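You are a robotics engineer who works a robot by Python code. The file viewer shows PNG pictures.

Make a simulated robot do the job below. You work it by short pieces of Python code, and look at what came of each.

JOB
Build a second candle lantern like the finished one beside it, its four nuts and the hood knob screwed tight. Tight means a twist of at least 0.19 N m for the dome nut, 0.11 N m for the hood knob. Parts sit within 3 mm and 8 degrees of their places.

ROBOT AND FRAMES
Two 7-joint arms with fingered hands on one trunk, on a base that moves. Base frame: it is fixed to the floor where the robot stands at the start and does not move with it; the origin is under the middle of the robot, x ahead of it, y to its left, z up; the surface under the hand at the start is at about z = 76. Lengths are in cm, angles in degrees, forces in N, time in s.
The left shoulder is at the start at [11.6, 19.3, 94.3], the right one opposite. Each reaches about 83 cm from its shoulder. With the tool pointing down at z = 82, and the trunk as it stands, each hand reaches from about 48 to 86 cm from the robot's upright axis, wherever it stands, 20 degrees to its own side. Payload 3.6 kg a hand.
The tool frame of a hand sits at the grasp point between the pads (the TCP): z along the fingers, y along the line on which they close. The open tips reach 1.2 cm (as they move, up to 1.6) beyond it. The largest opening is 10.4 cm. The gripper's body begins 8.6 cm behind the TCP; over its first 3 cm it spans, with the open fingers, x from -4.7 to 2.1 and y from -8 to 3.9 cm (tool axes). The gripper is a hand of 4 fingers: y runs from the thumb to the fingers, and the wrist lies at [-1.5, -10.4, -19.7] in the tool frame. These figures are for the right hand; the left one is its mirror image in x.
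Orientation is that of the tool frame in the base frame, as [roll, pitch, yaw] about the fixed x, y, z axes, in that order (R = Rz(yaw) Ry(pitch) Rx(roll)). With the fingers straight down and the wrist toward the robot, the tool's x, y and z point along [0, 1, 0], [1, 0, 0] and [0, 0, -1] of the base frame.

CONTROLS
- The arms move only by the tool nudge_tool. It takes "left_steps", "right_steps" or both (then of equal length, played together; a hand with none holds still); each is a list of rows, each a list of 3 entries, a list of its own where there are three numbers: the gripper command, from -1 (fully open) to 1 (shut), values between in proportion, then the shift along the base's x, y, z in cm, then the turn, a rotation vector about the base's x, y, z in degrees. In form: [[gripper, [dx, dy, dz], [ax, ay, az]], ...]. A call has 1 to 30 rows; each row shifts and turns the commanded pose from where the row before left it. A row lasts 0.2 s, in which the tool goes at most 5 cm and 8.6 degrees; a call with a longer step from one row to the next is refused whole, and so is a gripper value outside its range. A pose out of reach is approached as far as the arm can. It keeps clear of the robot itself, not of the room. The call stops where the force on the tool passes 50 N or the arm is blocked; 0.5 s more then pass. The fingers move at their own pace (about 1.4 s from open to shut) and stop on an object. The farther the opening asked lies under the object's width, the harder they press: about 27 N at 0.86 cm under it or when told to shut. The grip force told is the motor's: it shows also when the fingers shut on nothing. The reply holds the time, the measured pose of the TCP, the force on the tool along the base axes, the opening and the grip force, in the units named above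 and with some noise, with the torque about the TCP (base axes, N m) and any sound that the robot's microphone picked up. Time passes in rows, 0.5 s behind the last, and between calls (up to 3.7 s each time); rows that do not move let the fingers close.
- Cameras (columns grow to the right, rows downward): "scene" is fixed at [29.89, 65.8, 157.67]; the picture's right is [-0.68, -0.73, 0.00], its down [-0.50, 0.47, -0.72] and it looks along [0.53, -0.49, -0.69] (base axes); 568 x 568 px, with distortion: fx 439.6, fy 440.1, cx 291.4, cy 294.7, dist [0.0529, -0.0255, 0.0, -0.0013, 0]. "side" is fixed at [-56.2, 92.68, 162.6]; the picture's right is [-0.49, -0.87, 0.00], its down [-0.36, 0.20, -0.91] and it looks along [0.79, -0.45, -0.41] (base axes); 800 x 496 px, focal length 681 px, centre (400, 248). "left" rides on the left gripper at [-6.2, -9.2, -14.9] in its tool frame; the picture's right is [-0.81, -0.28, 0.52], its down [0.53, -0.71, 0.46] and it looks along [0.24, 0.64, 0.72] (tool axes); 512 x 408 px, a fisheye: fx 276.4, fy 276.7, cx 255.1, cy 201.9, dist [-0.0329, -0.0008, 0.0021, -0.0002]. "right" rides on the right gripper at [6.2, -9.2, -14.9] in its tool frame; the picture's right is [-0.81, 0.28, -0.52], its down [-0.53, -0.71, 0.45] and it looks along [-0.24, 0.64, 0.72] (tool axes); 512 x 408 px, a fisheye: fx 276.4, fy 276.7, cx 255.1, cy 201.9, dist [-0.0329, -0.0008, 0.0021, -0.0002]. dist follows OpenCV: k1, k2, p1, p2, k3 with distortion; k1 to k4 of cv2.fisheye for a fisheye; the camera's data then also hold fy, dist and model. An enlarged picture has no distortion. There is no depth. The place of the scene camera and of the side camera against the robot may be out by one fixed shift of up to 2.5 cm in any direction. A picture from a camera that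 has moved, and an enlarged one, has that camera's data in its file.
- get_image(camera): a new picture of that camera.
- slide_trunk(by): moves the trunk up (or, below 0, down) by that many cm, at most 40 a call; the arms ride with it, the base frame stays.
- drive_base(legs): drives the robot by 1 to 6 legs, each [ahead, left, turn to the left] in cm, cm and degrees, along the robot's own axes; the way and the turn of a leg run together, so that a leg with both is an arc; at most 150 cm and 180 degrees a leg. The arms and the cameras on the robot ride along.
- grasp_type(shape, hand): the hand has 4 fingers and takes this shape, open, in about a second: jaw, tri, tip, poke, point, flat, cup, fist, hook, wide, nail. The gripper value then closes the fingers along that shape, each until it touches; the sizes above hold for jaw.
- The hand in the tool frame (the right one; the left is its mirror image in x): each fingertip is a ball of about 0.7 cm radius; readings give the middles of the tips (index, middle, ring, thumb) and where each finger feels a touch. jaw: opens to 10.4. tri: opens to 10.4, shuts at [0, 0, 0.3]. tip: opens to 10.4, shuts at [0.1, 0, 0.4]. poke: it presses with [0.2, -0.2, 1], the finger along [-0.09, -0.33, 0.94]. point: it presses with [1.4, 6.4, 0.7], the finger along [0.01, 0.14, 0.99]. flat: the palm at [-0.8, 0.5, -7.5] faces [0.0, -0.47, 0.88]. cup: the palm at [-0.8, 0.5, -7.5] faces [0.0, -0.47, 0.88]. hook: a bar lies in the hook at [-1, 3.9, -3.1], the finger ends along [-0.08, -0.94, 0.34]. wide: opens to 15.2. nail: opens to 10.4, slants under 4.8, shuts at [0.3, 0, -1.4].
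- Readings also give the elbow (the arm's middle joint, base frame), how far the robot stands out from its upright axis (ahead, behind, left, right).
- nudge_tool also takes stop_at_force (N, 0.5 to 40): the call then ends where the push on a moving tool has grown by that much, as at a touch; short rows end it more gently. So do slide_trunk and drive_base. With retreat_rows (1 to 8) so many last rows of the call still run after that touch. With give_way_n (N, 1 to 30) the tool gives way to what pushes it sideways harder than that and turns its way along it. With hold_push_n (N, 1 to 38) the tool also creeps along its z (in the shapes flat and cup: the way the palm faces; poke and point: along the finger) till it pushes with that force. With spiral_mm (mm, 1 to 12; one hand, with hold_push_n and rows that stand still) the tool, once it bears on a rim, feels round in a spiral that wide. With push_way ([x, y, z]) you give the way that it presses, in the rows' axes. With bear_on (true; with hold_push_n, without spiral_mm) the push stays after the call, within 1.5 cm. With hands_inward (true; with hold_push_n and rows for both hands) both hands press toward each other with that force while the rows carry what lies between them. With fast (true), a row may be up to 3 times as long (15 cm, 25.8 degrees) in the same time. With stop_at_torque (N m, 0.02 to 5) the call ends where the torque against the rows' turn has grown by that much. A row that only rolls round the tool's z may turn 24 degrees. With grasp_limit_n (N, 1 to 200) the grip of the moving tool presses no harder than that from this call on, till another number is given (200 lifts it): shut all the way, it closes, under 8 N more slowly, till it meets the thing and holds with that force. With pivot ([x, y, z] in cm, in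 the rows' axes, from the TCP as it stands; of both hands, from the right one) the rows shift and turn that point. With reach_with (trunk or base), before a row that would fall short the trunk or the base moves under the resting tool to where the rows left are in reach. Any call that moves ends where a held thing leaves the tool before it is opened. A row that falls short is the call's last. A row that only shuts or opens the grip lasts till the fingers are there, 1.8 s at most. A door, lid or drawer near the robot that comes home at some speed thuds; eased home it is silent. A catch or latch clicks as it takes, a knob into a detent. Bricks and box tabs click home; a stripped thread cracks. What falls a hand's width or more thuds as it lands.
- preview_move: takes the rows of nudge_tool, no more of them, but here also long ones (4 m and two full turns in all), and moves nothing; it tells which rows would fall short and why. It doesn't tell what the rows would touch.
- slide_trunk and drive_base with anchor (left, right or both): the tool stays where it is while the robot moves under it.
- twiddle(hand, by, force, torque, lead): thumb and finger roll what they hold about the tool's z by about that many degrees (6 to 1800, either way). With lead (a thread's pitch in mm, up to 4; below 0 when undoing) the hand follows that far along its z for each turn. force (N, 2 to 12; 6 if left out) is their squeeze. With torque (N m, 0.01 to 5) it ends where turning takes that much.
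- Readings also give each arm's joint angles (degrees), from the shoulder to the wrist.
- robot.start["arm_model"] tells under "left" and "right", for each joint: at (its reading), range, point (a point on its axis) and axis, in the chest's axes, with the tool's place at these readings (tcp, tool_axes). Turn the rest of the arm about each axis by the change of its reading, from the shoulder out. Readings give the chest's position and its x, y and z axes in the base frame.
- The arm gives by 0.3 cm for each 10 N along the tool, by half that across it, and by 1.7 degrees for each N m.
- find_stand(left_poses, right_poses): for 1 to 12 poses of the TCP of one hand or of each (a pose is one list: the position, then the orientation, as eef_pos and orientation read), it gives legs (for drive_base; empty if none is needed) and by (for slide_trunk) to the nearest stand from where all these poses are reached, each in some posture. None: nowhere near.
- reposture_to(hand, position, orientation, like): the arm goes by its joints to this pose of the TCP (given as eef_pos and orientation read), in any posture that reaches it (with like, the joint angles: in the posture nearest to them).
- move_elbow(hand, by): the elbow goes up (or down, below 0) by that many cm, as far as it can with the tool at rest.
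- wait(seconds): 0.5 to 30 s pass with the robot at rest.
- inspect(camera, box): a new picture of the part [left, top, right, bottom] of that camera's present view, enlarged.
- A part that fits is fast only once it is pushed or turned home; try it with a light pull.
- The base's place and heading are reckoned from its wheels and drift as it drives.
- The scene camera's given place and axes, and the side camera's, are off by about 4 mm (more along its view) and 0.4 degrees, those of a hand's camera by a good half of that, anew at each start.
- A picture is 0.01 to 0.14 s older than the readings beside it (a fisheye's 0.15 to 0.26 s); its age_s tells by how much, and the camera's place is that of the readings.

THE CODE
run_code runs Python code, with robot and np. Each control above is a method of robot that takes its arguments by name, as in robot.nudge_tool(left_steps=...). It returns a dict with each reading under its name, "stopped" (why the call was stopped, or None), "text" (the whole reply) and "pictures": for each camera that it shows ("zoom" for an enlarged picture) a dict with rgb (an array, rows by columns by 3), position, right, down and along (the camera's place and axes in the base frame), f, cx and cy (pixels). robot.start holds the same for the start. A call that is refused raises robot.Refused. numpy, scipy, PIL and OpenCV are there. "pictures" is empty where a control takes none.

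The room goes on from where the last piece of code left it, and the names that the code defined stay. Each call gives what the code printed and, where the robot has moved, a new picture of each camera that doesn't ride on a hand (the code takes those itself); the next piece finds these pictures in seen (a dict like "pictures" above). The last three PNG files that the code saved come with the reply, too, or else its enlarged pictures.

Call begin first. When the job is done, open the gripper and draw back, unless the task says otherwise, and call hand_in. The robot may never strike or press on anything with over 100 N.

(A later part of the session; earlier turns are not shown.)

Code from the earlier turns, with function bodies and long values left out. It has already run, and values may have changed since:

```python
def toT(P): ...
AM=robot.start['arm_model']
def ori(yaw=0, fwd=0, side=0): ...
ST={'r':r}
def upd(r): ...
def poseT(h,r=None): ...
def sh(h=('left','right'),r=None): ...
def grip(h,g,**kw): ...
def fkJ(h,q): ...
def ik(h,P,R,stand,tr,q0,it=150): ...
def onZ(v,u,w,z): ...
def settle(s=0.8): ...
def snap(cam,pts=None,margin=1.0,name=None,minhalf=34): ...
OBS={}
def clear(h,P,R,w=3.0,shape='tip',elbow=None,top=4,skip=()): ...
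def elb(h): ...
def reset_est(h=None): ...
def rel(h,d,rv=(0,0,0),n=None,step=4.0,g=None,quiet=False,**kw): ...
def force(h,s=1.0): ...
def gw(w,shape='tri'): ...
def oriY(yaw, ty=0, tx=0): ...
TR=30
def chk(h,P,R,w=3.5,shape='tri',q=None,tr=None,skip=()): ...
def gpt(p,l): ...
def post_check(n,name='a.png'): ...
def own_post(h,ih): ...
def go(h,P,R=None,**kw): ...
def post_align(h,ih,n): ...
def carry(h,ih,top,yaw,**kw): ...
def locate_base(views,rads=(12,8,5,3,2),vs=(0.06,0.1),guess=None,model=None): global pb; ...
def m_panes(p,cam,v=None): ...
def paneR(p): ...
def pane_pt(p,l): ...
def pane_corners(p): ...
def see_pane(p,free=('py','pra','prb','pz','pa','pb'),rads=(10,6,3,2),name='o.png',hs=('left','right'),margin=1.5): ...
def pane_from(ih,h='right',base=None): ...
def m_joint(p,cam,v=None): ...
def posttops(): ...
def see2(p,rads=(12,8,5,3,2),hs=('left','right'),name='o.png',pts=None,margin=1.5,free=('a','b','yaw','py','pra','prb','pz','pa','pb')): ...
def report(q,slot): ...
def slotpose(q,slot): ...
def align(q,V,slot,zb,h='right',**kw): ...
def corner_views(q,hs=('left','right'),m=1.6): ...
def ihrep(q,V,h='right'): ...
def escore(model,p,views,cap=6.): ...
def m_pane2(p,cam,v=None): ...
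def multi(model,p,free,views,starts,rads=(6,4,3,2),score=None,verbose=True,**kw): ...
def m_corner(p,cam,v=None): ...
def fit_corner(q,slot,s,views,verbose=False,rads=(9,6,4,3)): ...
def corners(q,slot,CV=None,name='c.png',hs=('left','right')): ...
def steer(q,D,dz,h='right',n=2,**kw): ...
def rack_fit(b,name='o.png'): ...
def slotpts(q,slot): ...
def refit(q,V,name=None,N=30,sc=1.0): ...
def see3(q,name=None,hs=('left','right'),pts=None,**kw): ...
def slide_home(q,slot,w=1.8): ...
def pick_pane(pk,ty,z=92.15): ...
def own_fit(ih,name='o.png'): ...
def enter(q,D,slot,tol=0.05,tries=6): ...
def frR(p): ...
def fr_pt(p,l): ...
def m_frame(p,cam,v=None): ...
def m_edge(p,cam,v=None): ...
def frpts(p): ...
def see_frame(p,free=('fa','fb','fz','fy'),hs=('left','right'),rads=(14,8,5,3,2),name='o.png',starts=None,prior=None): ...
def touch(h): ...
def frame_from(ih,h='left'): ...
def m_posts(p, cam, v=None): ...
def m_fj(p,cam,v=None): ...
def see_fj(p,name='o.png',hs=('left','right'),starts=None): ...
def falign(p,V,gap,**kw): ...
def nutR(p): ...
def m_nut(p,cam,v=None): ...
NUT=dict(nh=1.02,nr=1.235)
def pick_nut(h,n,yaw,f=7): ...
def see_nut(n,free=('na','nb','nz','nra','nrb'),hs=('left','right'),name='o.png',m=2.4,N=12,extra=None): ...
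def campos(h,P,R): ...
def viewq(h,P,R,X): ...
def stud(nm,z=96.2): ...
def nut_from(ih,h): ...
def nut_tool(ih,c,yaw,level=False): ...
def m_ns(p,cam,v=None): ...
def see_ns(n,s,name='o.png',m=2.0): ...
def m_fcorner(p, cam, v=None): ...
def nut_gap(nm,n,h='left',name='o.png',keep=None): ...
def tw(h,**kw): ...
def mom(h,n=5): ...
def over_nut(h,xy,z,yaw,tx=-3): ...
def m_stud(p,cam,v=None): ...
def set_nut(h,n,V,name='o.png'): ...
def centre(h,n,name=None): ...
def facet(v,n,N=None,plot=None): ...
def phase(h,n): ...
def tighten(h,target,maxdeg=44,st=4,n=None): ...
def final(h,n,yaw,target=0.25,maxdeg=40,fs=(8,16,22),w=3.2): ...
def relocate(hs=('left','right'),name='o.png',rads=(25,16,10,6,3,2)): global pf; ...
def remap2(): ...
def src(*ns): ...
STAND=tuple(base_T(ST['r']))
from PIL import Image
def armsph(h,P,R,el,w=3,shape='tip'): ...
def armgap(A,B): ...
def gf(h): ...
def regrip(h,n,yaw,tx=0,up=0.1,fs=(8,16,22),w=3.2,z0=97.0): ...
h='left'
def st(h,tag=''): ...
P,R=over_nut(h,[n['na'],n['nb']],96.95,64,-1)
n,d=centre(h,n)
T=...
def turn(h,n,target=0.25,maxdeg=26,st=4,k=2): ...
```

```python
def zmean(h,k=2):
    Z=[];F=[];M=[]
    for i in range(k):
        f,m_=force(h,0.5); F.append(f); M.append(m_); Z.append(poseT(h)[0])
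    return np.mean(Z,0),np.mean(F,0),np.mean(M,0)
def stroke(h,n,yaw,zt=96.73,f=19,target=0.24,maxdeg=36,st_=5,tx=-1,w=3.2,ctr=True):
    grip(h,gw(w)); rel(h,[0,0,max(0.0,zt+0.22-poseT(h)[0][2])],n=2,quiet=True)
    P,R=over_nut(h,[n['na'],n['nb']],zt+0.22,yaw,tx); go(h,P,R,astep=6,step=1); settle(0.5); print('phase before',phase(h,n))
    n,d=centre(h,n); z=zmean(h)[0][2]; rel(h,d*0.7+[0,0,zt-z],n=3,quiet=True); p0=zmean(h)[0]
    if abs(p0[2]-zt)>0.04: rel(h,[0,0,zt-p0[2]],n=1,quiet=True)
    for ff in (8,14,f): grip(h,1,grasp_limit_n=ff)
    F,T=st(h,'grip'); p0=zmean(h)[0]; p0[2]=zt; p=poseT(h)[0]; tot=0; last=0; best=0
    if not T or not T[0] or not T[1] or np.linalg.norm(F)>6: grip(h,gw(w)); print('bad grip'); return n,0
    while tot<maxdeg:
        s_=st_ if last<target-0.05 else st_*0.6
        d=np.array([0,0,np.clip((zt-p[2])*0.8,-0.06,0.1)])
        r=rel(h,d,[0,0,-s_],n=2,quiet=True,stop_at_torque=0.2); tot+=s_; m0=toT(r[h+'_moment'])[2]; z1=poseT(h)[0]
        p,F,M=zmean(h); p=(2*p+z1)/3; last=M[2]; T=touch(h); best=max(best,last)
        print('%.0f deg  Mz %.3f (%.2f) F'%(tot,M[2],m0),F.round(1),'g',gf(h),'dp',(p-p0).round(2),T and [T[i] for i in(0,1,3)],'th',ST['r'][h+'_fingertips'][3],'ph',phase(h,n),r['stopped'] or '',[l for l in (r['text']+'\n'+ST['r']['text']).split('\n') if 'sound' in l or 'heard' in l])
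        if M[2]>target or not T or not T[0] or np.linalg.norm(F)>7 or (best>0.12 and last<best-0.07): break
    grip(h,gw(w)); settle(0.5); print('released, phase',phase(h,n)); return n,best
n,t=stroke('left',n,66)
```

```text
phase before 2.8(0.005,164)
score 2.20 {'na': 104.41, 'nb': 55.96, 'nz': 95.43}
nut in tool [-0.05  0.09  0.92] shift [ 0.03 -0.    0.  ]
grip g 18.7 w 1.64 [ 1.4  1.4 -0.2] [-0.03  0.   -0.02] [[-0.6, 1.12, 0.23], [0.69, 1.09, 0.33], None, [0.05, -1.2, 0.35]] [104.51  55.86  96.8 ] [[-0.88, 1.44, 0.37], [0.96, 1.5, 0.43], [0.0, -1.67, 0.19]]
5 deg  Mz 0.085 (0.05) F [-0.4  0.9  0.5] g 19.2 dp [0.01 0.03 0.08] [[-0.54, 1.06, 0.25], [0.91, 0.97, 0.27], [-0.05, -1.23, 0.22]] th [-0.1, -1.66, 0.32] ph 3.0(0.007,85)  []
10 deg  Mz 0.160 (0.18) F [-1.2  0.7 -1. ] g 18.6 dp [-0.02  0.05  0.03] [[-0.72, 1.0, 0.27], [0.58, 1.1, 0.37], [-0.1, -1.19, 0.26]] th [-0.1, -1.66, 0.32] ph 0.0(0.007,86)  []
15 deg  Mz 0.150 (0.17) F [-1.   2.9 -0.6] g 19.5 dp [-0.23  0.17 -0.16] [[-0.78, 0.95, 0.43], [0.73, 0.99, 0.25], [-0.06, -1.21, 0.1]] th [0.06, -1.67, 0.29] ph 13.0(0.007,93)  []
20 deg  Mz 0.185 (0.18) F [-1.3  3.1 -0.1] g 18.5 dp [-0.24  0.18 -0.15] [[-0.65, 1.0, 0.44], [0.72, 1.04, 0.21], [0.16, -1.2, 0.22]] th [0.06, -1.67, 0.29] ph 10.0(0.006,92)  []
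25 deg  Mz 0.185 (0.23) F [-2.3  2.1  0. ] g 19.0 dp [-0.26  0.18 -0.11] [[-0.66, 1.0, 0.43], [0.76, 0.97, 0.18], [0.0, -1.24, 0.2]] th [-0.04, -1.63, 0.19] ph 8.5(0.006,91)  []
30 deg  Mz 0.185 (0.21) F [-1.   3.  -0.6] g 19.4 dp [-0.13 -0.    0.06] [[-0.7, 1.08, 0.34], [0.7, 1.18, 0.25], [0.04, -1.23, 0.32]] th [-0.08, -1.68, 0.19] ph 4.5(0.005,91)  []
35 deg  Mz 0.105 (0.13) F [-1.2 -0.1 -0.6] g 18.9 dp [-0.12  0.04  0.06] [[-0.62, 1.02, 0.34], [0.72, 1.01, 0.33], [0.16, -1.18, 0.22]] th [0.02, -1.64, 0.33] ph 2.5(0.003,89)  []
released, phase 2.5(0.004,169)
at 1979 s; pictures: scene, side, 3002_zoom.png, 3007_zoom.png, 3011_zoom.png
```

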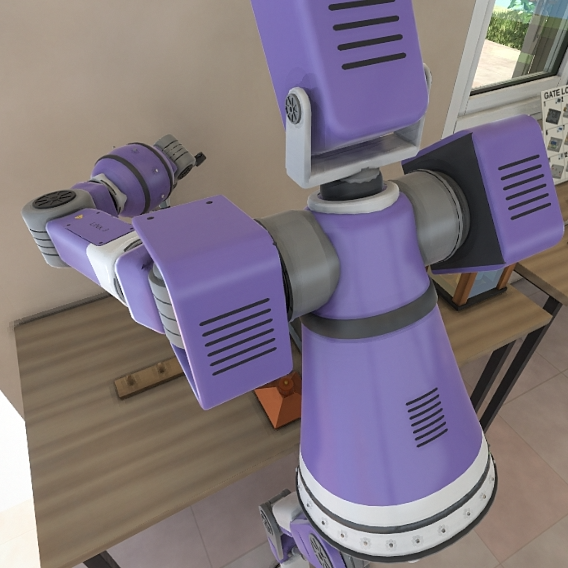

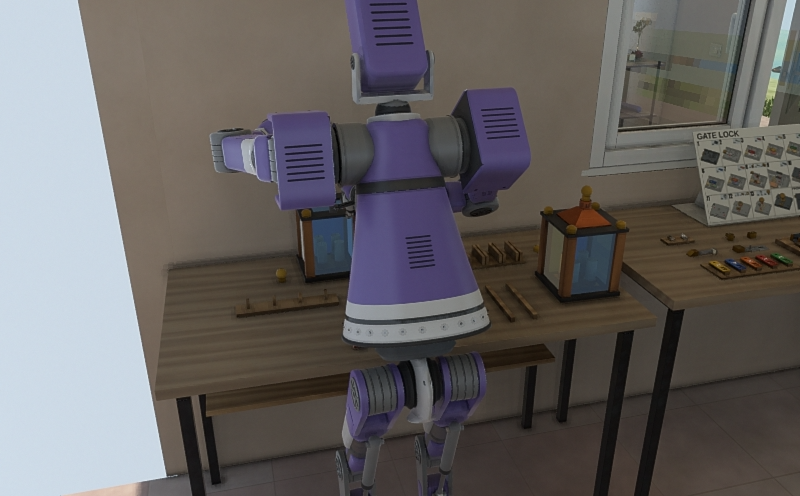

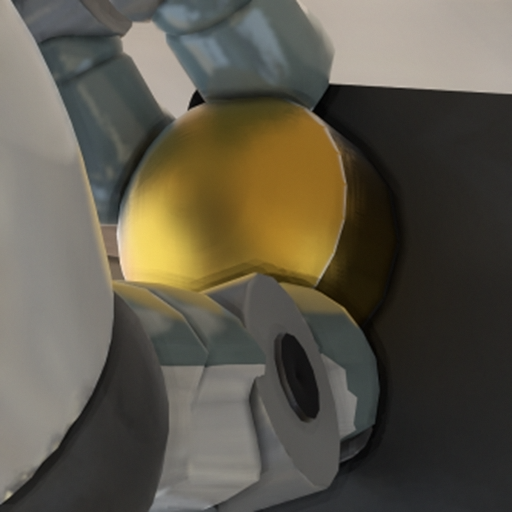

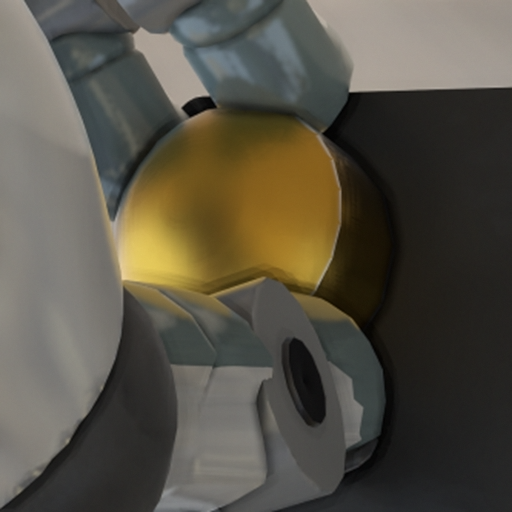

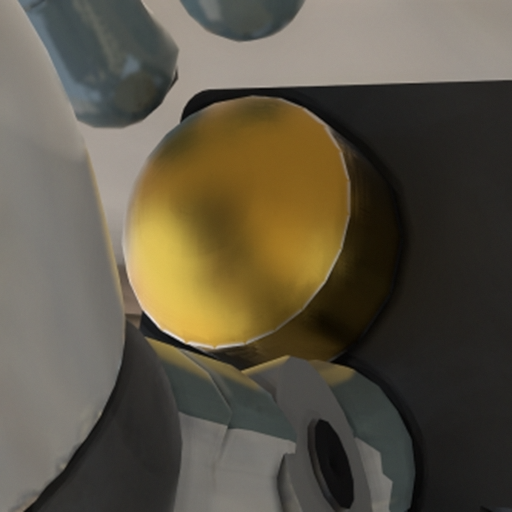

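```python
n,t=stroke('left',n,68,zt=96.70,f=21,target=0.245,maxdeg=30)
```

```text
phase before 9.5(0.011,165)
score 1.60 {'na': 104.45, 'nb': 55.97, 'nz': 95.4}
nut in tool [-0.04 -0.07  0.84] shift [-0.04 -0.14  0.  ]
grip g 16.9 w 1.71 [-1.5  0.1 -0.2] [-0.02  0.01  0.04] [[-0.67, 1.04, 0.19], [0.59, 1.19, 0.47], None, [-0.19, -1.11, 0.21]] [104.4   55.94  96.63] [[-0.87, 1.39, 0.4], [0.93, 1.56, 0.34], [-0.24, -1.62, 0.15]]
5 deg  Mz 0.050 (0.09) F [ 0.4  0.  -2.4] g 14.9 dp [-0.02 -0.   -0.19] [[-0.74, 1.12, 0.17], [0.62, 1.1, 0.47], [-0.19, -1.24, 0.12]] th [-0.22, -1.59, 0.16] ph 2.8(0.005,80)  []
10 deg  Mz 0.055 (0.09) F [-0.4  1.5 -6.8] g 21.3 dp [ 0.07  0.17 -0.11] [[-0.62, 1.18, 0.18], [0.7, 1.12, 0.39], [-0.31, -1.15, 0.06]] th [-0.34, -1.55, 0.22] ph 1.0(0.006,76)  []
15 deg  Mz 0.105 (0.11) F [ 0.7  1.9 -5.8] g 20.5 dp [ 0.01  0.11 -0.16] [[-0.58, 1.13, 0.24], [0.78, 1.03, 0.29], [-0.18, -1.11, 0.01]] th [-0.41, -1.51, 0.13] ph 2.0(0.007,75)  []
20 deg  Mz -0.025 (0.05) F [-0.2 -0.3  5.8] g 4.8 dp [ 0.2  -0.05  0.65] [None, [0.52, 1.35, 1.25], [0.06, -0.74, 0.65]] th [-0.08, -0.74, -0.01] ph 2.0(0.004,112)  []
released, phase 2.0(0.004,108)
at 2000 s; pictures: scene, side, 3050_zoom.png, 3055_zoom.png, 3059_zoom.png
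```

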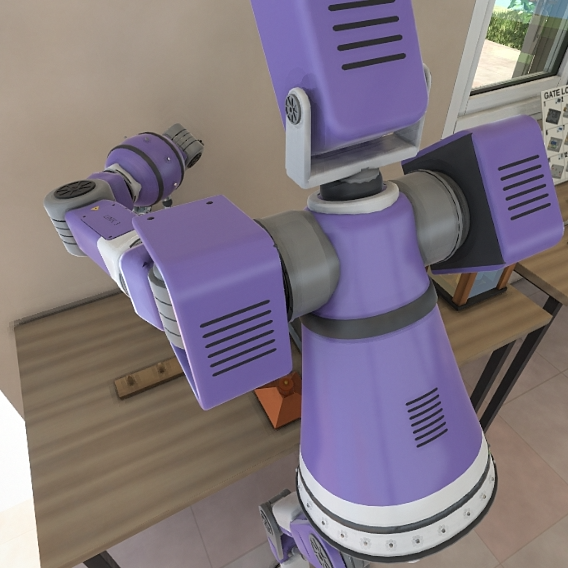

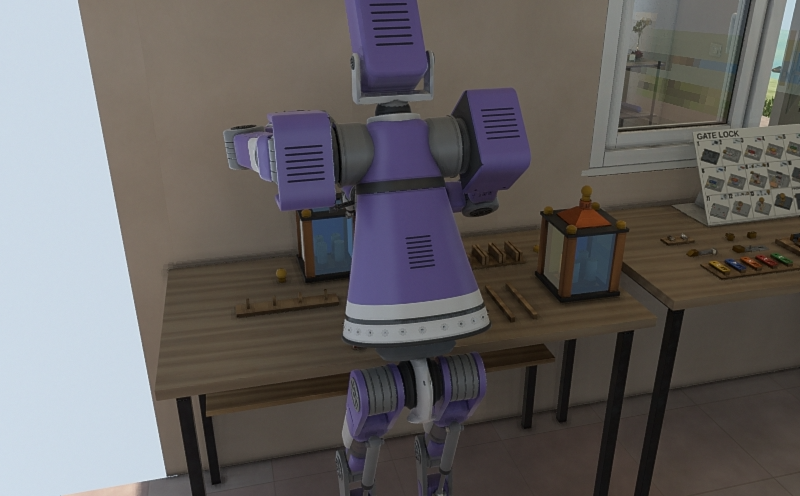

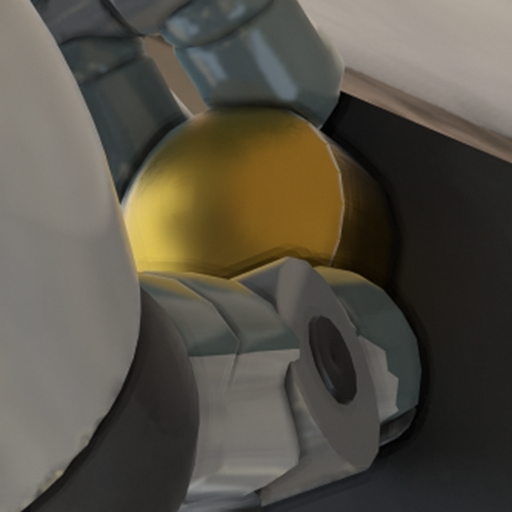

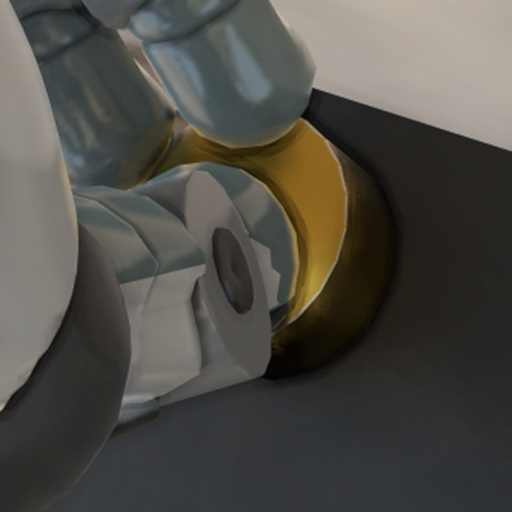

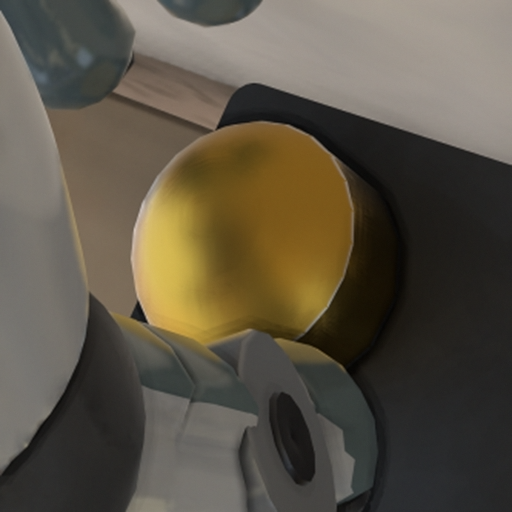

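```python
def stroke(h,n,yaw,zt=96.73,f=19,target=0.24,maxdeg=36,st_=5,tx=-1,w=3.2,zr=0.08):
    grip(h,gw(w)); rel(h,[0,0,max(0.0,zt+0.22-poseT(h)[0][2])],n=2,quiet=True)
    P,R=over_nut(h,[n['na'],n['nb']],zt+0.22,yaw,tx); go(h,P,R,astep=6,step=1); settle(0.8); print('phase before',phase(h,n))
    n,d=centre(h,n); z=zmean(h)[0][2]; rel(h,d*0.6+[0,0,zt-z],n=3,quiet=True); p0=zmean(h)[0]
    if abs(p0[2]-zt)>0.04: rel(h,[0,0,zt-p0[2]],n=1,quiet=True)
    for ff in (8,14,f): grip(h,1,grasp_limit_n=ff)
    F,T=st(h,'grip'); p0=zmean(h)[0]; p0[2]=zt; p=poseT(h)[0]; tot=0; last=0; best=0
    if not T or not T[0] or not T[1] or np.linalg.norm(F)>6: grip(h,gw(w)); print('bad grip'); return n,0
    while tot<maxdeg:
        s_=st_ if last<target-0.04 else st_*0.7
        dz=0
        if p[2]<zt-zr and F[2]>-1.0: dz=0.04
        if p[2]>zt+0.03 or F[2]<-2: dz=-0.04
        r=rel(h,[0,0,dz],[0,0,-s_],n=2,quiet=True,stop_at_torque=0.2); tot+=s_; m0=toT(r[h+'_moment'])[2]; z1=poseT(h)[0]
        p,F,M=zmean(h); p=(2*p+z1)/3; last=M[2]; T=touch(h); best=max(best,last)
        print('%.0f deg  Mz %.3f (%.2f) F'%(tot,M[2],m0),F.round(1),'g',gf(h),'dp',(p-p0).round(2),T and [T[i] for i in(0,1,3)],'th',ST['r'][h+'_fingertips'][3],'ph',phase(h,n),r['stopped'] or '',[l for l in (r['text']+'\n'+ST['r']['text']).split('\n') if 'sound' in l or 'heard' in l])
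        if M[2]>target or not T or not T[0] or np.linalg.norm(F)>7 or (best>0.12 and last<best-0.07): break
    grip(h,gw(w)); settle(0.5); print('released, phase',phase(h,n)); return n,best
n=dict(n,na=104.45,nb=55.95,nz=95.38)
n,t=stroke('left',n,65,zt=96.72,f=20,target=0.245,maxdeg=30)
```

```text
phase before 2.2(0.006,166)
score 2.17 {'na': 104.5, 'nb': 55.94, 'nz': 95.42}
nut in tool [-0.14 -0.    0.99] shift [ 0.07 -0.13  0.  ]
grip g 19.8 w 1.46 [-0.3 -1.2  0.4] [-0.11  0.04 -0.03] [[-0.64, 1.13, 0.37], [0.56, 1.23, 0.27], None, [-0.1, -1.23, 0.44]] [104.47  55.91  96.66] [[-0.97, 1.4, 0.31], [1.06, 1.49, 0.29], [-0.01, -1.56, 0.25]]
5 deg  Mz 0.120 (0.13) F [-0.2 -1.   0.1] g 19.9 dp [-0.04  0.01 -0.07] [[-0.69, 1.13, 0.18], [0.67, 1.21, 0.31], [-0.09, -1.3, 0.42]] th [0.02, -1.57, 0.25] ph 3.8(0.004,85)  []
10 deg  Mz 0.170 (0.19) F [-0.2 -1.2  0.2] g 20.2 dp [-0.   -0.01 -0.07] [[-0.65, 1.0, 0.33], [0.86, 1.08, 0.35], [-0.11, -1.35, 0.46]] th [-0.04, -1.46, 0.29] ph 2.2(0.003,85)  []
15 deg  Mz 0.200 (0.21) F [ 0.2 -3.   0. ] g 19.9 dp [-0.01 -0.07 -0.05] [[-0.74, 1.04, 0.25], [0.8, 1.17, 0.3], [-0.09, -1.15, 0.24]] th [-0.04, -1.46, 0.29] ph 2.0(0.005,82)  []
20 deg  Mz 0.225 (0.17) F [ 3.4 -4.2  0.2] g 20.0 dp [ 0.02 -0.2  -0.08] [[-0.56, 0.95, 0.36], [0.71, 1.26, 0.34], [-0.03, -1.18, 0.37]] th [0.02, -1.49, 0.3] ph 2.0(0.003,69)  []
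24 deg  Mz 0.215 (0.24) F [ 2.7 -4.8  0. ] g 19.6 dp [ 0.03 -0.22 -0.07] [[-0.55, 1.04, 0.19], [0.65, 1.35, 0.55], [-0.04, -1.17, 0.41]] th [-0.11, -1.55, 0.27] ph 1.5(0.002,68)  []
27 deg  Mz 0.225 (0.31) F [ 2.7 -6.2 -0.6] g 20.2 dp [ 0.04 -0.25 -0.06] [[-0.55, 0.99, 0.3], [0.7, 1.32, 0.38], [0.09, -1.17, 0.41]] th [-0.03, -1.44, 0.26] ph 14.2(0.002,70)  []
30 deg  Mz 0.260 (0.23) F [ 1.6 -4.8 -0.2] g 20.2 dp [ 0.06 -0.3  -0.23] [[-0.6, 0.96, 0.16], [0.77, 1.3, 0.25], [0.1, -1.22, 0.38]] th [-0.03, -1.44, 0.26] ph 12.0(0.002,66)  []
released, phase 11.0(0.005,170)
at 2026 s; pictures: scene, side, 3114_zoom.png, 3119_zoom.png, 3123_zoom.png
```

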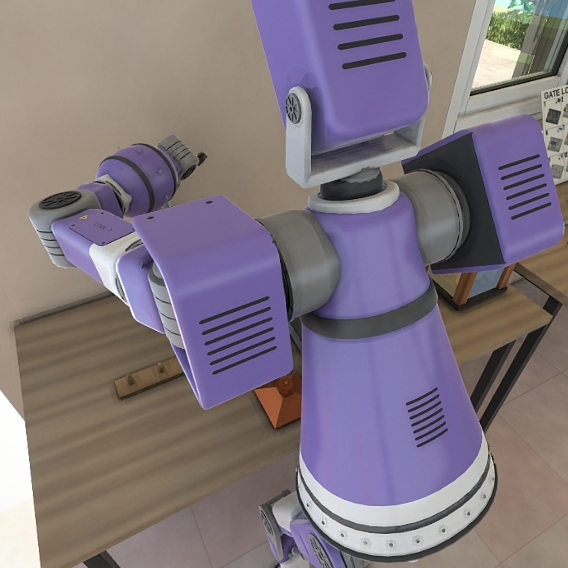

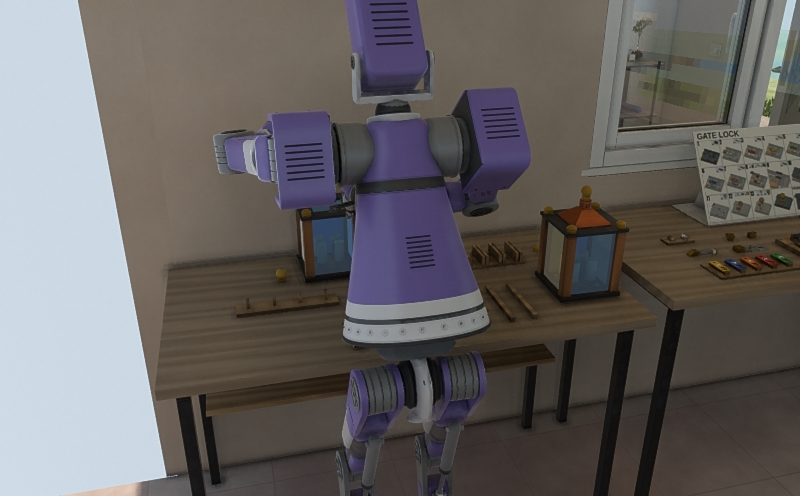

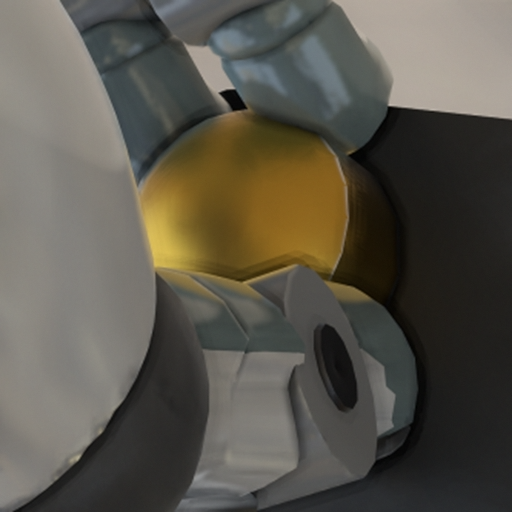

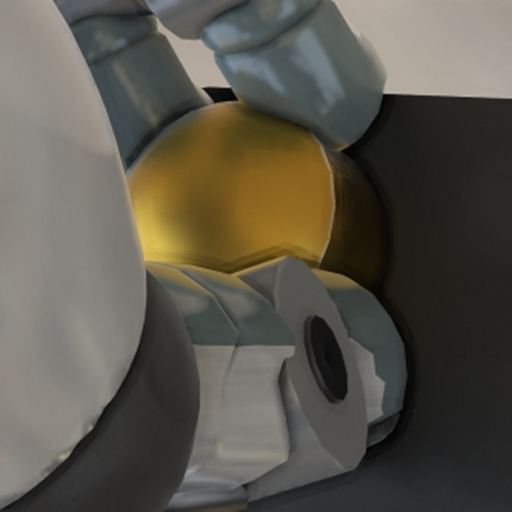

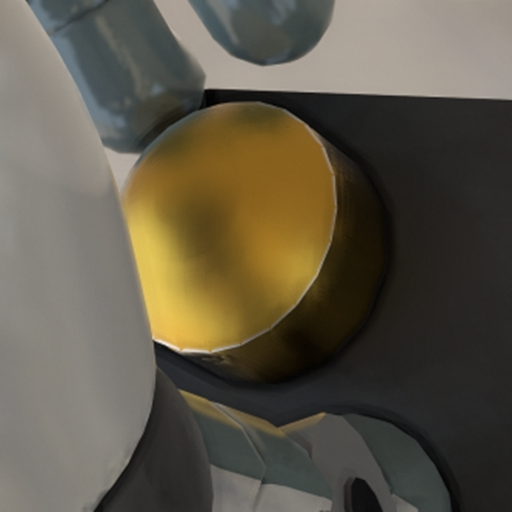

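```python
n,t=stroke('left',n,65,zt=96.72,f=21,target=0.265,maxdeg=30)
```

```text
phase before 10.2(0.006,169)
score 2.10 {'na': 104.45, 'nb': 55.94, 'nz': 95.37}
nut in tool [-0.18 -0.1   0.77] shift [ 0.07 -0.23  0.  ]
grip g 20.9 w 1.35 [-2.2 -0.5 -1.3] [-0.02  0.02  0.02] [[-0.66, 1.13, 0.29], [0.74, 1.1, 0.29], None, [0.12, -1.07, 0.29]] [104.38  55.94  96.68] [[-0.87, 1.46, 0.34], [0.93, 1.37, 0.46], [0.02, -1.59, 0.34]]
5 deg  Mz 0.120 (0.16) F [-4.9  0.2 -2.3] g 21.1 dp [-0.06  0.09 -0.06] [[-0.66, 1.05, 0.3], [0.58, 1.13, 0.53], [-0.01, -1.17, 0.15]] th [-0.07, -1.62, 0.32] ph 13.0(0.006,89)  []
10 deg  Mz 0.160 (0.13) F [-4.1  0.1 -1.5] g 21.3 dp [-0.09  0.22  0.02] [[-0.71, 1.14, 0.25], [0.65, 1.0, 0.63], [-0.16, -1.19, 0.17]] th [-0.07, -1.62, 0.32] ph 11.8(0.006,93)  []
15 deg  Mz 0.235 (0.23) F [-4.4  0.9 -0.9] g 20.7 dp [-0.07  0.01  0.  ] [[-0.88, 1.08, 0.24], [0.6, 1.01, 0.73], [-0.01, -1.07, 0.24]] th [0.02, -1.62, 0.22] ph 7.2(0.005,93)  []
18 deg  Mz 0.250 (0.26) F [-3.9 -1.  -1.8] g 21.5 dp [-0.05  0.01  0.01] [[-0.74, 1.16, 0.14], [0.65, 0.99, 0.71], [0.01, -1.23, 0.33]] th [-0.08, -1.68, 0.26] ph 4.2(0.005,95)  []
22 deg  Mz 0.245 (0.25) F [-4.7  0.8 -1. ] g 20.7 dp [-0.05  0.02  0.  ] [[-0.62, 1.07, 0.15], [0.45, 1.05, 0.78], [0.07, -1.19, 0.18]] th [0.08, -1.63, 0.35] ph 12.0(0.006,100)  []
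26 deg  Mz 0.285 (0.27) F [-3.1  1.  -1.5] g 21.5 dp [-0.11  0.07 -0.02] [[-0.75, 1.12, 0.23], [0.47, 1.09, 0.87], [0.08, -1.26, 0.29]] th [0.08, -1.63, 0.35] ph 10.0(0.005,101)  []
released, phase 10.2(0.005,170)
at 2051 s; pictures: scene, side, 3172_zoom.png, 3177_zoom.png, 3181_zoom.png
```

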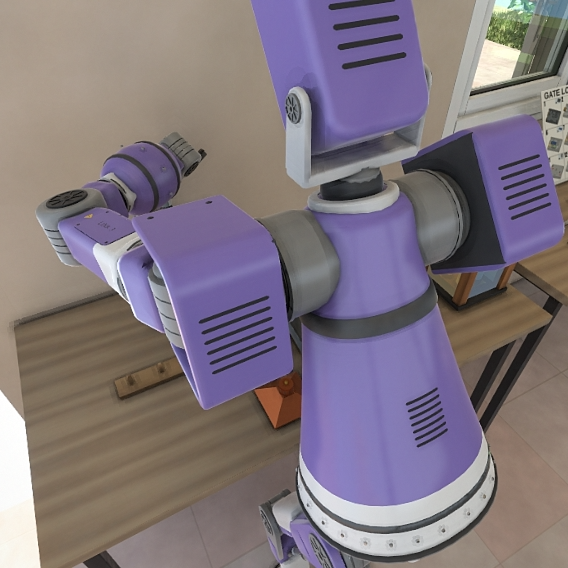

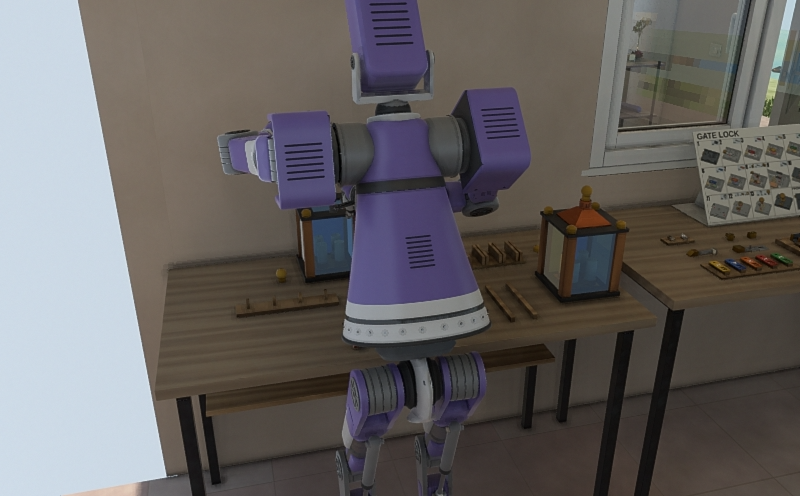

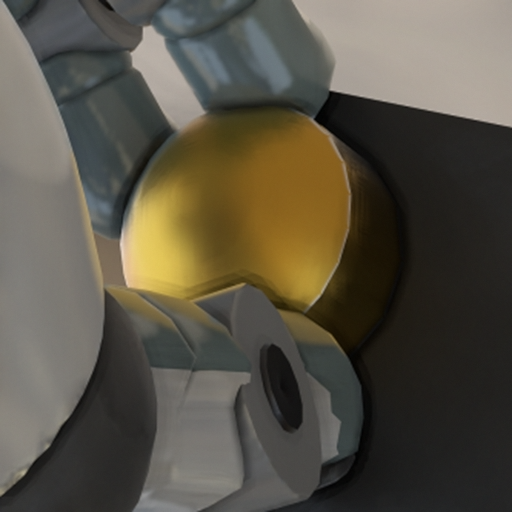

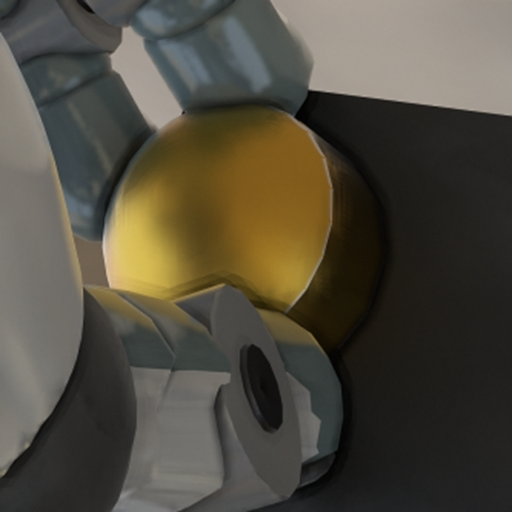

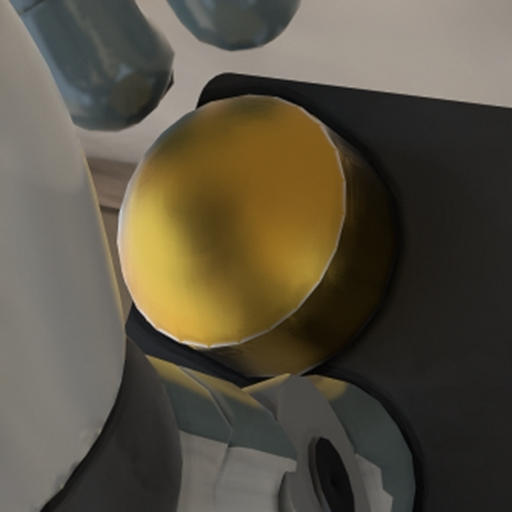

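```python
nBL=dict(n)
rel('left',[0,0,3],n=3,quiet=True); go('left',[98,58,104],ori(30),step=2.5); go('left',[90,66,106],ori(-35,5,-8))
print({k:(np.round(v[0],1),np.round(v[1],1)) for k,v in OBS.items()})
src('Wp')
go('right',[86,30,104],ori(0,0,0)); sh('right'); print(elb('right'))
N4=np.array([92.3,-13.3,77.2])
for yaw in(-60,-75,-90,-105):
    for j3 in(-70,-100,-130):
        q0=np.array(ST['r']['right_joint angles']); q0[2]=j3
        q=q0
        for t in np.linspace(0.2,1,5):
            P=np.array([86,30,104])*(1-t)+N4*t; e,q,el=ik('right',P,ori(yaw*t),STAND,TR,q)
        print(yaw,j3,e,q.astype(int).tolist(),el,clear('right',N4,ori(yaw),3.3,'tip',el,3))
```

```text
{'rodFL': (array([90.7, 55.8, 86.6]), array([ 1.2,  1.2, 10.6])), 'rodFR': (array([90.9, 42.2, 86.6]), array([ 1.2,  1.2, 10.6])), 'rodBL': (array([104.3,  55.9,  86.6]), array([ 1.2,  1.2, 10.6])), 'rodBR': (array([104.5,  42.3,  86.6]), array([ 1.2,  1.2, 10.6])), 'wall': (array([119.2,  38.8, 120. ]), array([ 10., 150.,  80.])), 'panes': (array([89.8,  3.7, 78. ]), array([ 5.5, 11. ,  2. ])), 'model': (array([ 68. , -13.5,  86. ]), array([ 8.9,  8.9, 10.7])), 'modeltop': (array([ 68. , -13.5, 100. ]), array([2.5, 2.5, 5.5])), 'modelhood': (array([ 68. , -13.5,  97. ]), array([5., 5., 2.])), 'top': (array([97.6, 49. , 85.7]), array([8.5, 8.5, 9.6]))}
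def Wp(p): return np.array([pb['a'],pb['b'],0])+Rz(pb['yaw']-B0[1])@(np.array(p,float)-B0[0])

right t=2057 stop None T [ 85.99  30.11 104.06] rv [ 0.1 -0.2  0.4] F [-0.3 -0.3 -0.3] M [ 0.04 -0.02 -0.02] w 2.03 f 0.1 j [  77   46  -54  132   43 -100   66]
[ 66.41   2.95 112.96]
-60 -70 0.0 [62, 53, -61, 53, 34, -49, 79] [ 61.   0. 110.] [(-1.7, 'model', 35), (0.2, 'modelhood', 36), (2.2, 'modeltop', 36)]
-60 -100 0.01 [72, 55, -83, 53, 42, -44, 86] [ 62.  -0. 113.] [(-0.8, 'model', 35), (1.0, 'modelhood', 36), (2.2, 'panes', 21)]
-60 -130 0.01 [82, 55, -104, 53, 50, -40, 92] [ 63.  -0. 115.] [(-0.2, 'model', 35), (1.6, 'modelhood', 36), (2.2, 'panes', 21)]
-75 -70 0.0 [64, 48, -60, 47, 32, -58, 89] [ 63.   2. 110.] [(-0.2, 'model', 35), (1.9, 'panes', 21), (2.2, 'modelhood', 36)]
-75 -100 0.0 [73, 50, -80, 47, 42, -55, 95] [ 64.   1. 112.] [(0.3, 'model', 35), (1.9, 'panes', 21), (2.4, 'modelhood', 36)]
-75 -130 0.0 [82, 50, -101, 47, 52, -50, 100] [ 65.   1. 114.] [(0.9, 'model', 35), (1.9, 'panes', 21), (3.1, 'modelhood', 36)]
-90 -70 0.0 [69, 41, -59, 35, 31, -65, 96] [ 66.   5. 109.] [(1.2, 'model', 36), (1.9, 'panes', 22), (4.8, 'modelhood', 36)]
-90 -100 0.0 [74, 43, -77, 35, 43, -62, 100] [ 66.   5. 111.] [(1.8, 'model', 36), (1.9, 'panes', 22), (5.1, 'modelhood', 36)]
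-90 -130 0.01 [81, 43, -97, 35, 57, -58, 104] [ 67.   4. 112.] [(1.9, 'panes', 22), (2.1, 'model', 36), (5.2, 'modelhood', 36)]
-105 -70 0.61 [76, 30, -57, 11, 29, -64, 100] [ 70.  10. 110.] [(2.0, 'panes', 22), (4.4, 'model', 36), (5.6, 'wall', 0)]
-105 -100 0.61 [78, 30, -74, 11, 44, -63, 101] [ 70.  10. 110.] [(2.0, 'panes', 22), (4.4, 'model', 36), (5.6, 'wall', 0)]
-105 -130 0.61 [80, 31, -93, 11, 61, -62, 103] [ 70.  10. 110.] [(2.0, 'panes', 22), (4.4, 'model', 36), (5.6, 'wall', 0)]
at 2057 s; pictures: scene, side
```

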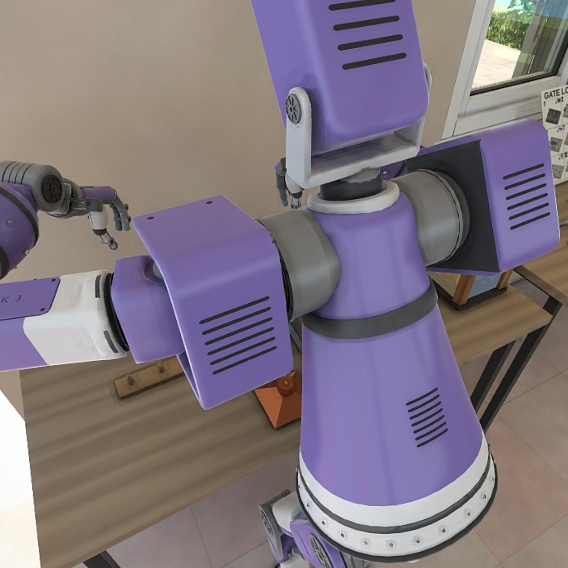

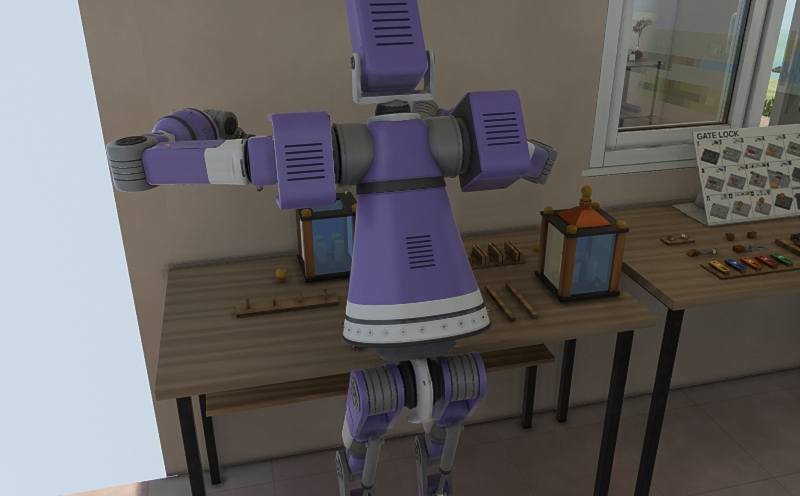

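```python
def swivel(h,P,R,q,stand,tr,j=2,steps=range(0,-100,-10)):
    out=[]; q=np.array(q,float)
    for i in range(14):
        # step along null space
        p,Rr,pts,J=fkJ(h,q); ns=np.linalg.svd(J)[2][-1]; ns*=-np.sign(ns[j]); e,q,el=ik(h,P,R,stand,tr,q+ns*12)
        if e>0.1: break
        out.append((clear(h,np.array(P,float),R,3.3,'tip',el,2,skip=('panes',)),q.astype(int).tolist(),el))
    return out
print(AM['right']['range'])
for tr in(30,35):
  for yaw,ty in((-75,0),(-90,0),(-97,0),(-75,-10),(-85,-8)):
    R=oriY(yaw,ty,0); e,q,el=ik('right',N4,R,STAND,tr,[81,43,-97,35,57,-58,104])
    if e>0.1: print(tr,yaw,ty,'no',e); continue
    o=swivel('right',N4,R,q,STAND,tr)
    print(tr,yaw,ty,clear('right',N4,R,3.3,'tip',el,1,skip=('panes',)))
    for x in o[1::3]: print('     ',x)
```

```text
[[-66.0, 170.0], [-23.0, 147.0], [-147.0, 147.0], [2.0, 144.0], [-164.0, 164.0], [-115.0, 115.0], [-172.0, 172.0]]
30 -75 0 [(0.9, 'model', 35)]
      ([(1.4, 'model', 35), (3.9, 'modelhood', 36)], [89, 48, -119, 47, 62, -45, 104], array([ 66.,   2., 115.]))
      ([(2.6, 'model', 35), (5.4, 'modelhood', 36)], [98, 43, -145, 47, 78, -37, 109], array([ 69.,   3., 117.]))
      ([(2.6, 'model', 35), (5.4, 'modelhood', 36)], [98, 43, -145, 47, 78, -37, 109], array([ 69.,   3., 117.]))
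      ([(2.6, 'model', 35), (5.4, 'modelhood', 36)], [98, 43, -145, 47, 78, -37, 109], array([ 69.,   3., 117.]))
      ([(2.6, 'model', 35), (5.4, 'modelhood', 36)], [98, 43, -145, 47, 78, -37, 109], array([ 69.,   3., 117.]))
30 -90 0 [(2.1, 'model', 36)]
      ([(3.1, 'model', 36), (6.1, 'modelhood', 36)], [87, 42, -116, 35, 70, -54, 107], array([ 68.,   5., 114.]))
      ([(4.1, 'model', 36), (7.1, 'modelhood', 36)], [93, 37, -143, 35, 91, -47, 108], array([ 70.,   6., 115.]))
      ([(4.1, 'model', 36), (7.1, 'modelhood', 36)], [94, 37, -145, 35, 93, -46, 108], array([ 70.,   6., 115.]))
      ([(4.1, 'model', 36), (7.1, 'modelhood', 36)], [94, 37, -145, 35, 93, -46, 108], array([ 70.,   6., 115.]))
      ([(4.1, 'model', 36), (7.1, 'modelhood', 36)], [94, 37, -145, 35, 93, -46, 108], array([ 70.,   6., 115.]))
30 -97 0 [(3.2, 'model', 36)]
      ([(3.5, 'model', 36), (6.9, 'wall', 0)], [84, 36, -114, 23, 75, -57, 105], array([ 69.,   7., 112.]))
      ([(4.2, 'model', 36), (6.9, 'wall', 0)], [89, 33, -141, 23, 99, -52, 105], array([ 70.,   8., 113.]))
      ([(4.2, 'model', 36), (6.9, 'wall', 0)], [89, 33, -145, 23, 103, -51, 105], array([ 70.,   8., 113.]))
      ([(4.2, 'model', 36), (6.9, 'wall', 0)], [89, 33, -145, 23, 103, -51, 105], array([ 70.,   8., 113.]))
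      ([(4.2, 'model', 36), (6.9, 'wall', 0)], [89, 33, -145, 23, 103, -51, 105], array([ 70.,   8., 113.]))
30 -75 -10 [(2.9, 'model', 36)]
      ([(3.4, 'model', 36), (6.8, 'modelhood', 36)], [86, 39, -117, 30, 72, -52, 87], array([ 69.,   6., 113.]))
      ([(4.2, 'model', 36), (7.5, 'modelhood', 36)], [92, 35, -144, 30, 94, -46, 88], array([ 70.,   7., 114.]))
      ([(4.2, 'model', 36), (7.5, 'modelhood', 36)], [92, 35, -145, 30, 95, -45, 88], array([ 70.,   7., 114.]))
      ([(4.2, 'model', 36), (7.5, 'modelhood', 36)], [92, 35, -145, 30, 95, -45, 88], array([ 70.,   7., 114.]))
      ([(4.2, 'model', 36), (7.5, 'modelhood', 36)], [92, 35, -145, 30, 95, -45, 88], array([ 70.,   7., 114.]))
30 -85 -8 [(4.2, 'model', 36)]
      ([(4.2, 'model', 36), (6.8, 'wall', 0)], [82, 31, -113, 11, 78, -55, 83], array([ 70.,  10., 110.]))
      ([(4.2, 'model', 36), (6.8, 'wall', 0)], [84, 29, -138, 11, 103, -52, 83], array([ 70.,  10., 110.]))
      ([(4.2, 'model', 36), (6.8, 'wall', 0)], [84, 29, -145, 11, 109, -52, 83], array([ 70.,  10., 110.]))
      ([(4.2, 'model', 36), (6.8, 'wall', 0)], [84, 29, -145, 11, 109, -52, 83], array([ 70.,  10., 110.]))
      ([(4.2, 'model', 36), (6.8, 'wall', 0)], [84, 29, -145, 11, 109, -52, 83], array([ 70.,  10., 110.]))
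35 -75 0 no 1.07
35 -90 0 no 2.43
35 -97 0 no 3.1
35 -75 -10 no 2.77
35 -85 -8 no 3.41
at 2057 s; pictures: none, as the robot has not moved
```

```python
def clr(h,w=3.3,shape='tip',top=3,skip=()):
    P,R=poseT(h); return clear(h,P,R,w,shape,elb(h),top,skip)
grip('right',gw(3.3))
go('right',[92,18,106],ori(-40)); print(clr('right'),elb('right'))
go('right',[93,4,104],ori(-75)); print(clr('right'),elb('right')); sh('right')
r=upd(robot.move_elbow(hand='right',by=6)); reset_est('right'); sh('right'); print(clr('right'),elb('right'))
go('right',[92.5,-8,95],ori(-88),step=3); settle(0.5); sh('right'); print(clr('right'),elb('right'))
Image.fromarray(robot.get_image(camera='right')['pictures']['right']['rgb']).resize((1024,816)).save('b.png')
v=snap('right',[[92.3,-13.3,76.5]],5,name='a.png')
```

```text
[(11.1, 'modeltop', 39), (13.0, 'wall', 26), (14.5, 'modelhood', 39)] [ 66.43   1.65 116.27]
[(10.2, 'modeltop', 39), (10.4, 'wall', 0), (14.1, 'modelhood', 39)] [ 64.51  -0.05 116.81]
right t=2061 stop None T [ 93.     3.99 103.83] rv [ -0.    0.3 -75. ] F [ 0.6 -0.  -0.2] M [ 0.   -0.01 -0.01] w 3.2 f 0.0 j [  82   54  -53   97   37 -114   97]
right t=2062 stop None T [ 93.02   3.99 103.81] rv [ -0.3  -0.  -74.9] F [ 0.2 -0.5  0. ] M [ 0.    0.02 -0.03] w 3.2 f 0.0 j [ 102   58  -81   97   51 -105  107]
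[(10.4, 'wall', 0), (14.2, 'modeltop', 39), (17.8, 'model', 31)] [ 64.65  -1.5  122.84]
right t=2064 stop None T [92.5  -7.89 95.1 ] rv [  0.3   0.2 -88.1] F [ 0.1  0.  -1.1] M [ 0.02  0.01 -0.03] w 3.2 f 0.1 j [ 93  62 -83  78  48 -90 107]
[(8.3, 'wall', 0), (10.8, 'modeltop', 37), (12.4, 'model', 32)] [ 62.3   -2.25 120.08]
at 2064 s; pictures: scene, side, b.png, a.png
```

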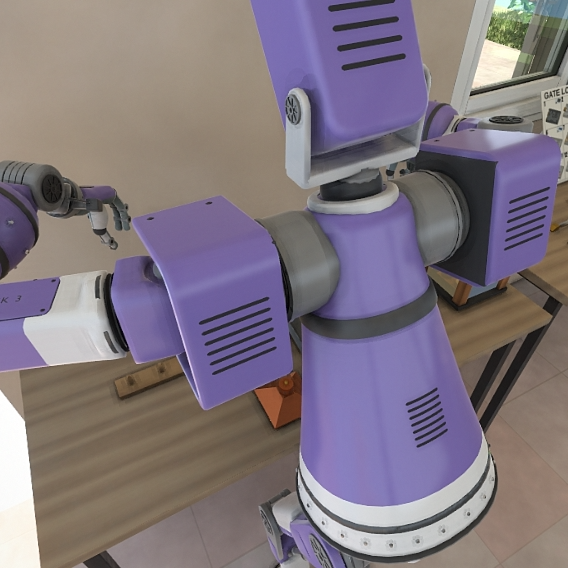

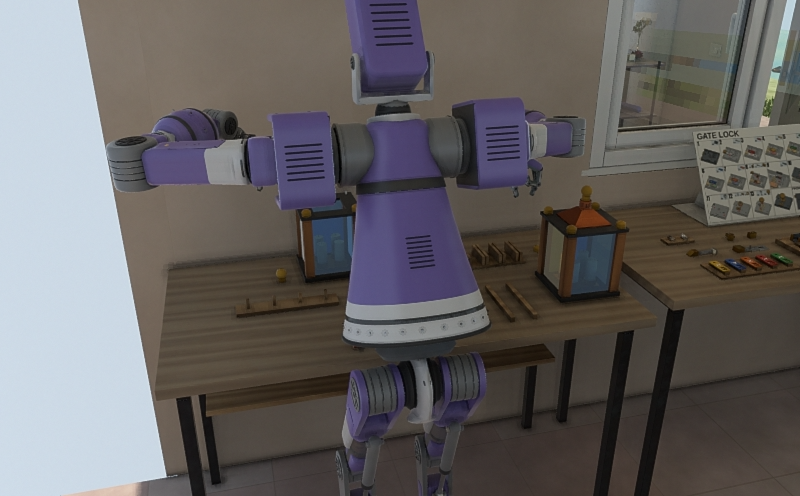

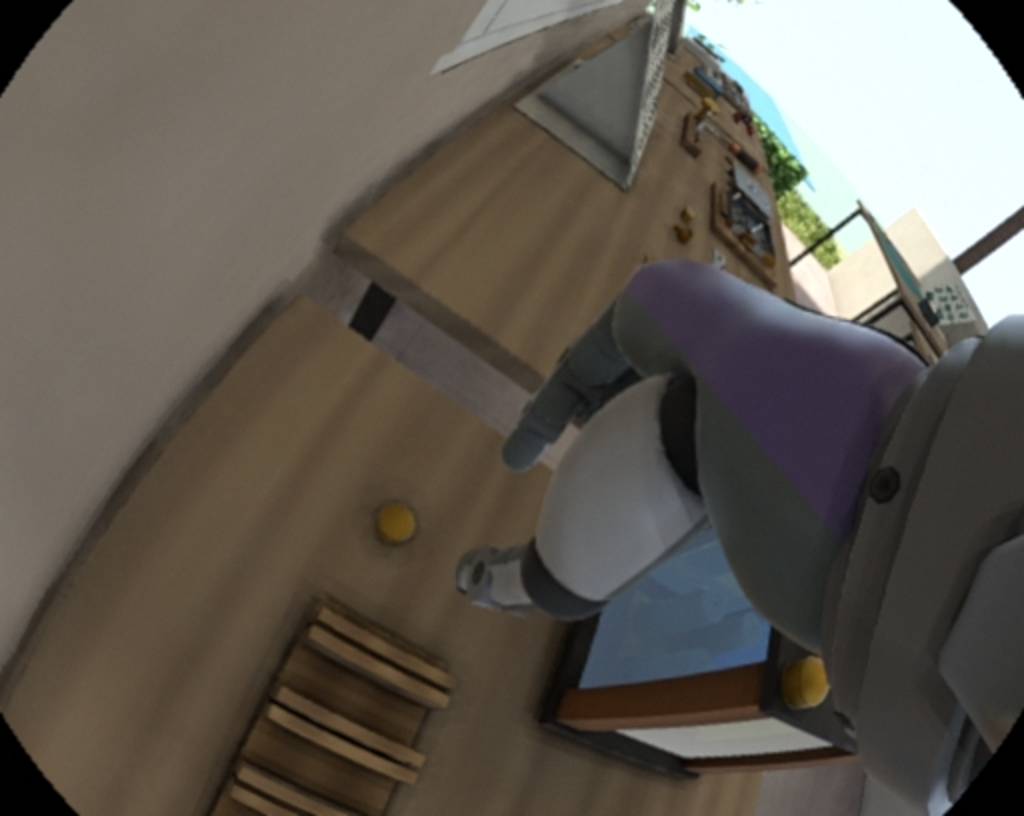

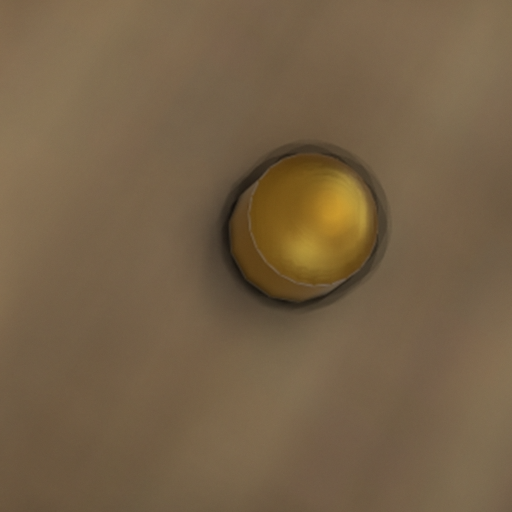

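```python
g=v['rgb'].astype(float); m=(g[...,0]>g[...,2]*2.6)&(g[...,0]>110); ys,xs=np.nonzero(m); c=onZ(v,xs.mean(),ys.mean(),77.0); print(c)
n4=dict(NUT,na=c[0],nb=c[1],nz=76.0,nra=0,nrb=0)
n4,V1=see_nut(n4,free=('na','nb'),hs=('right',),name='a.png')
vf=snap('right')
for nm,(x,y,z) in dict(modelnut=(805,683,96.6),modelbase=(540,718,77.2),rack1=(318,600,78),rack2=(452,680,78),rack1b=(318,600,80),rack2b=(452,680,80)).items(): print(nm,onZ(vf,x/2,y/2,z))
```

```text
[ 91.88 -13.49  77.  ]
score 2.43 {'na': 91.93, 'nb': -13.56}
modelnut [76.03 -6.61 96.6 ]
modelbase [77.29 -5.6  77.2 ]
rack1 [94.29 -6.02 78.  ]
rack2 [84.74 -5.47 78.  ]
rack1b [94.54 -5.55 80.  ]
rack2b [85.59 -5.04 80.  ]
at 2064 s; pictures: a.png
```

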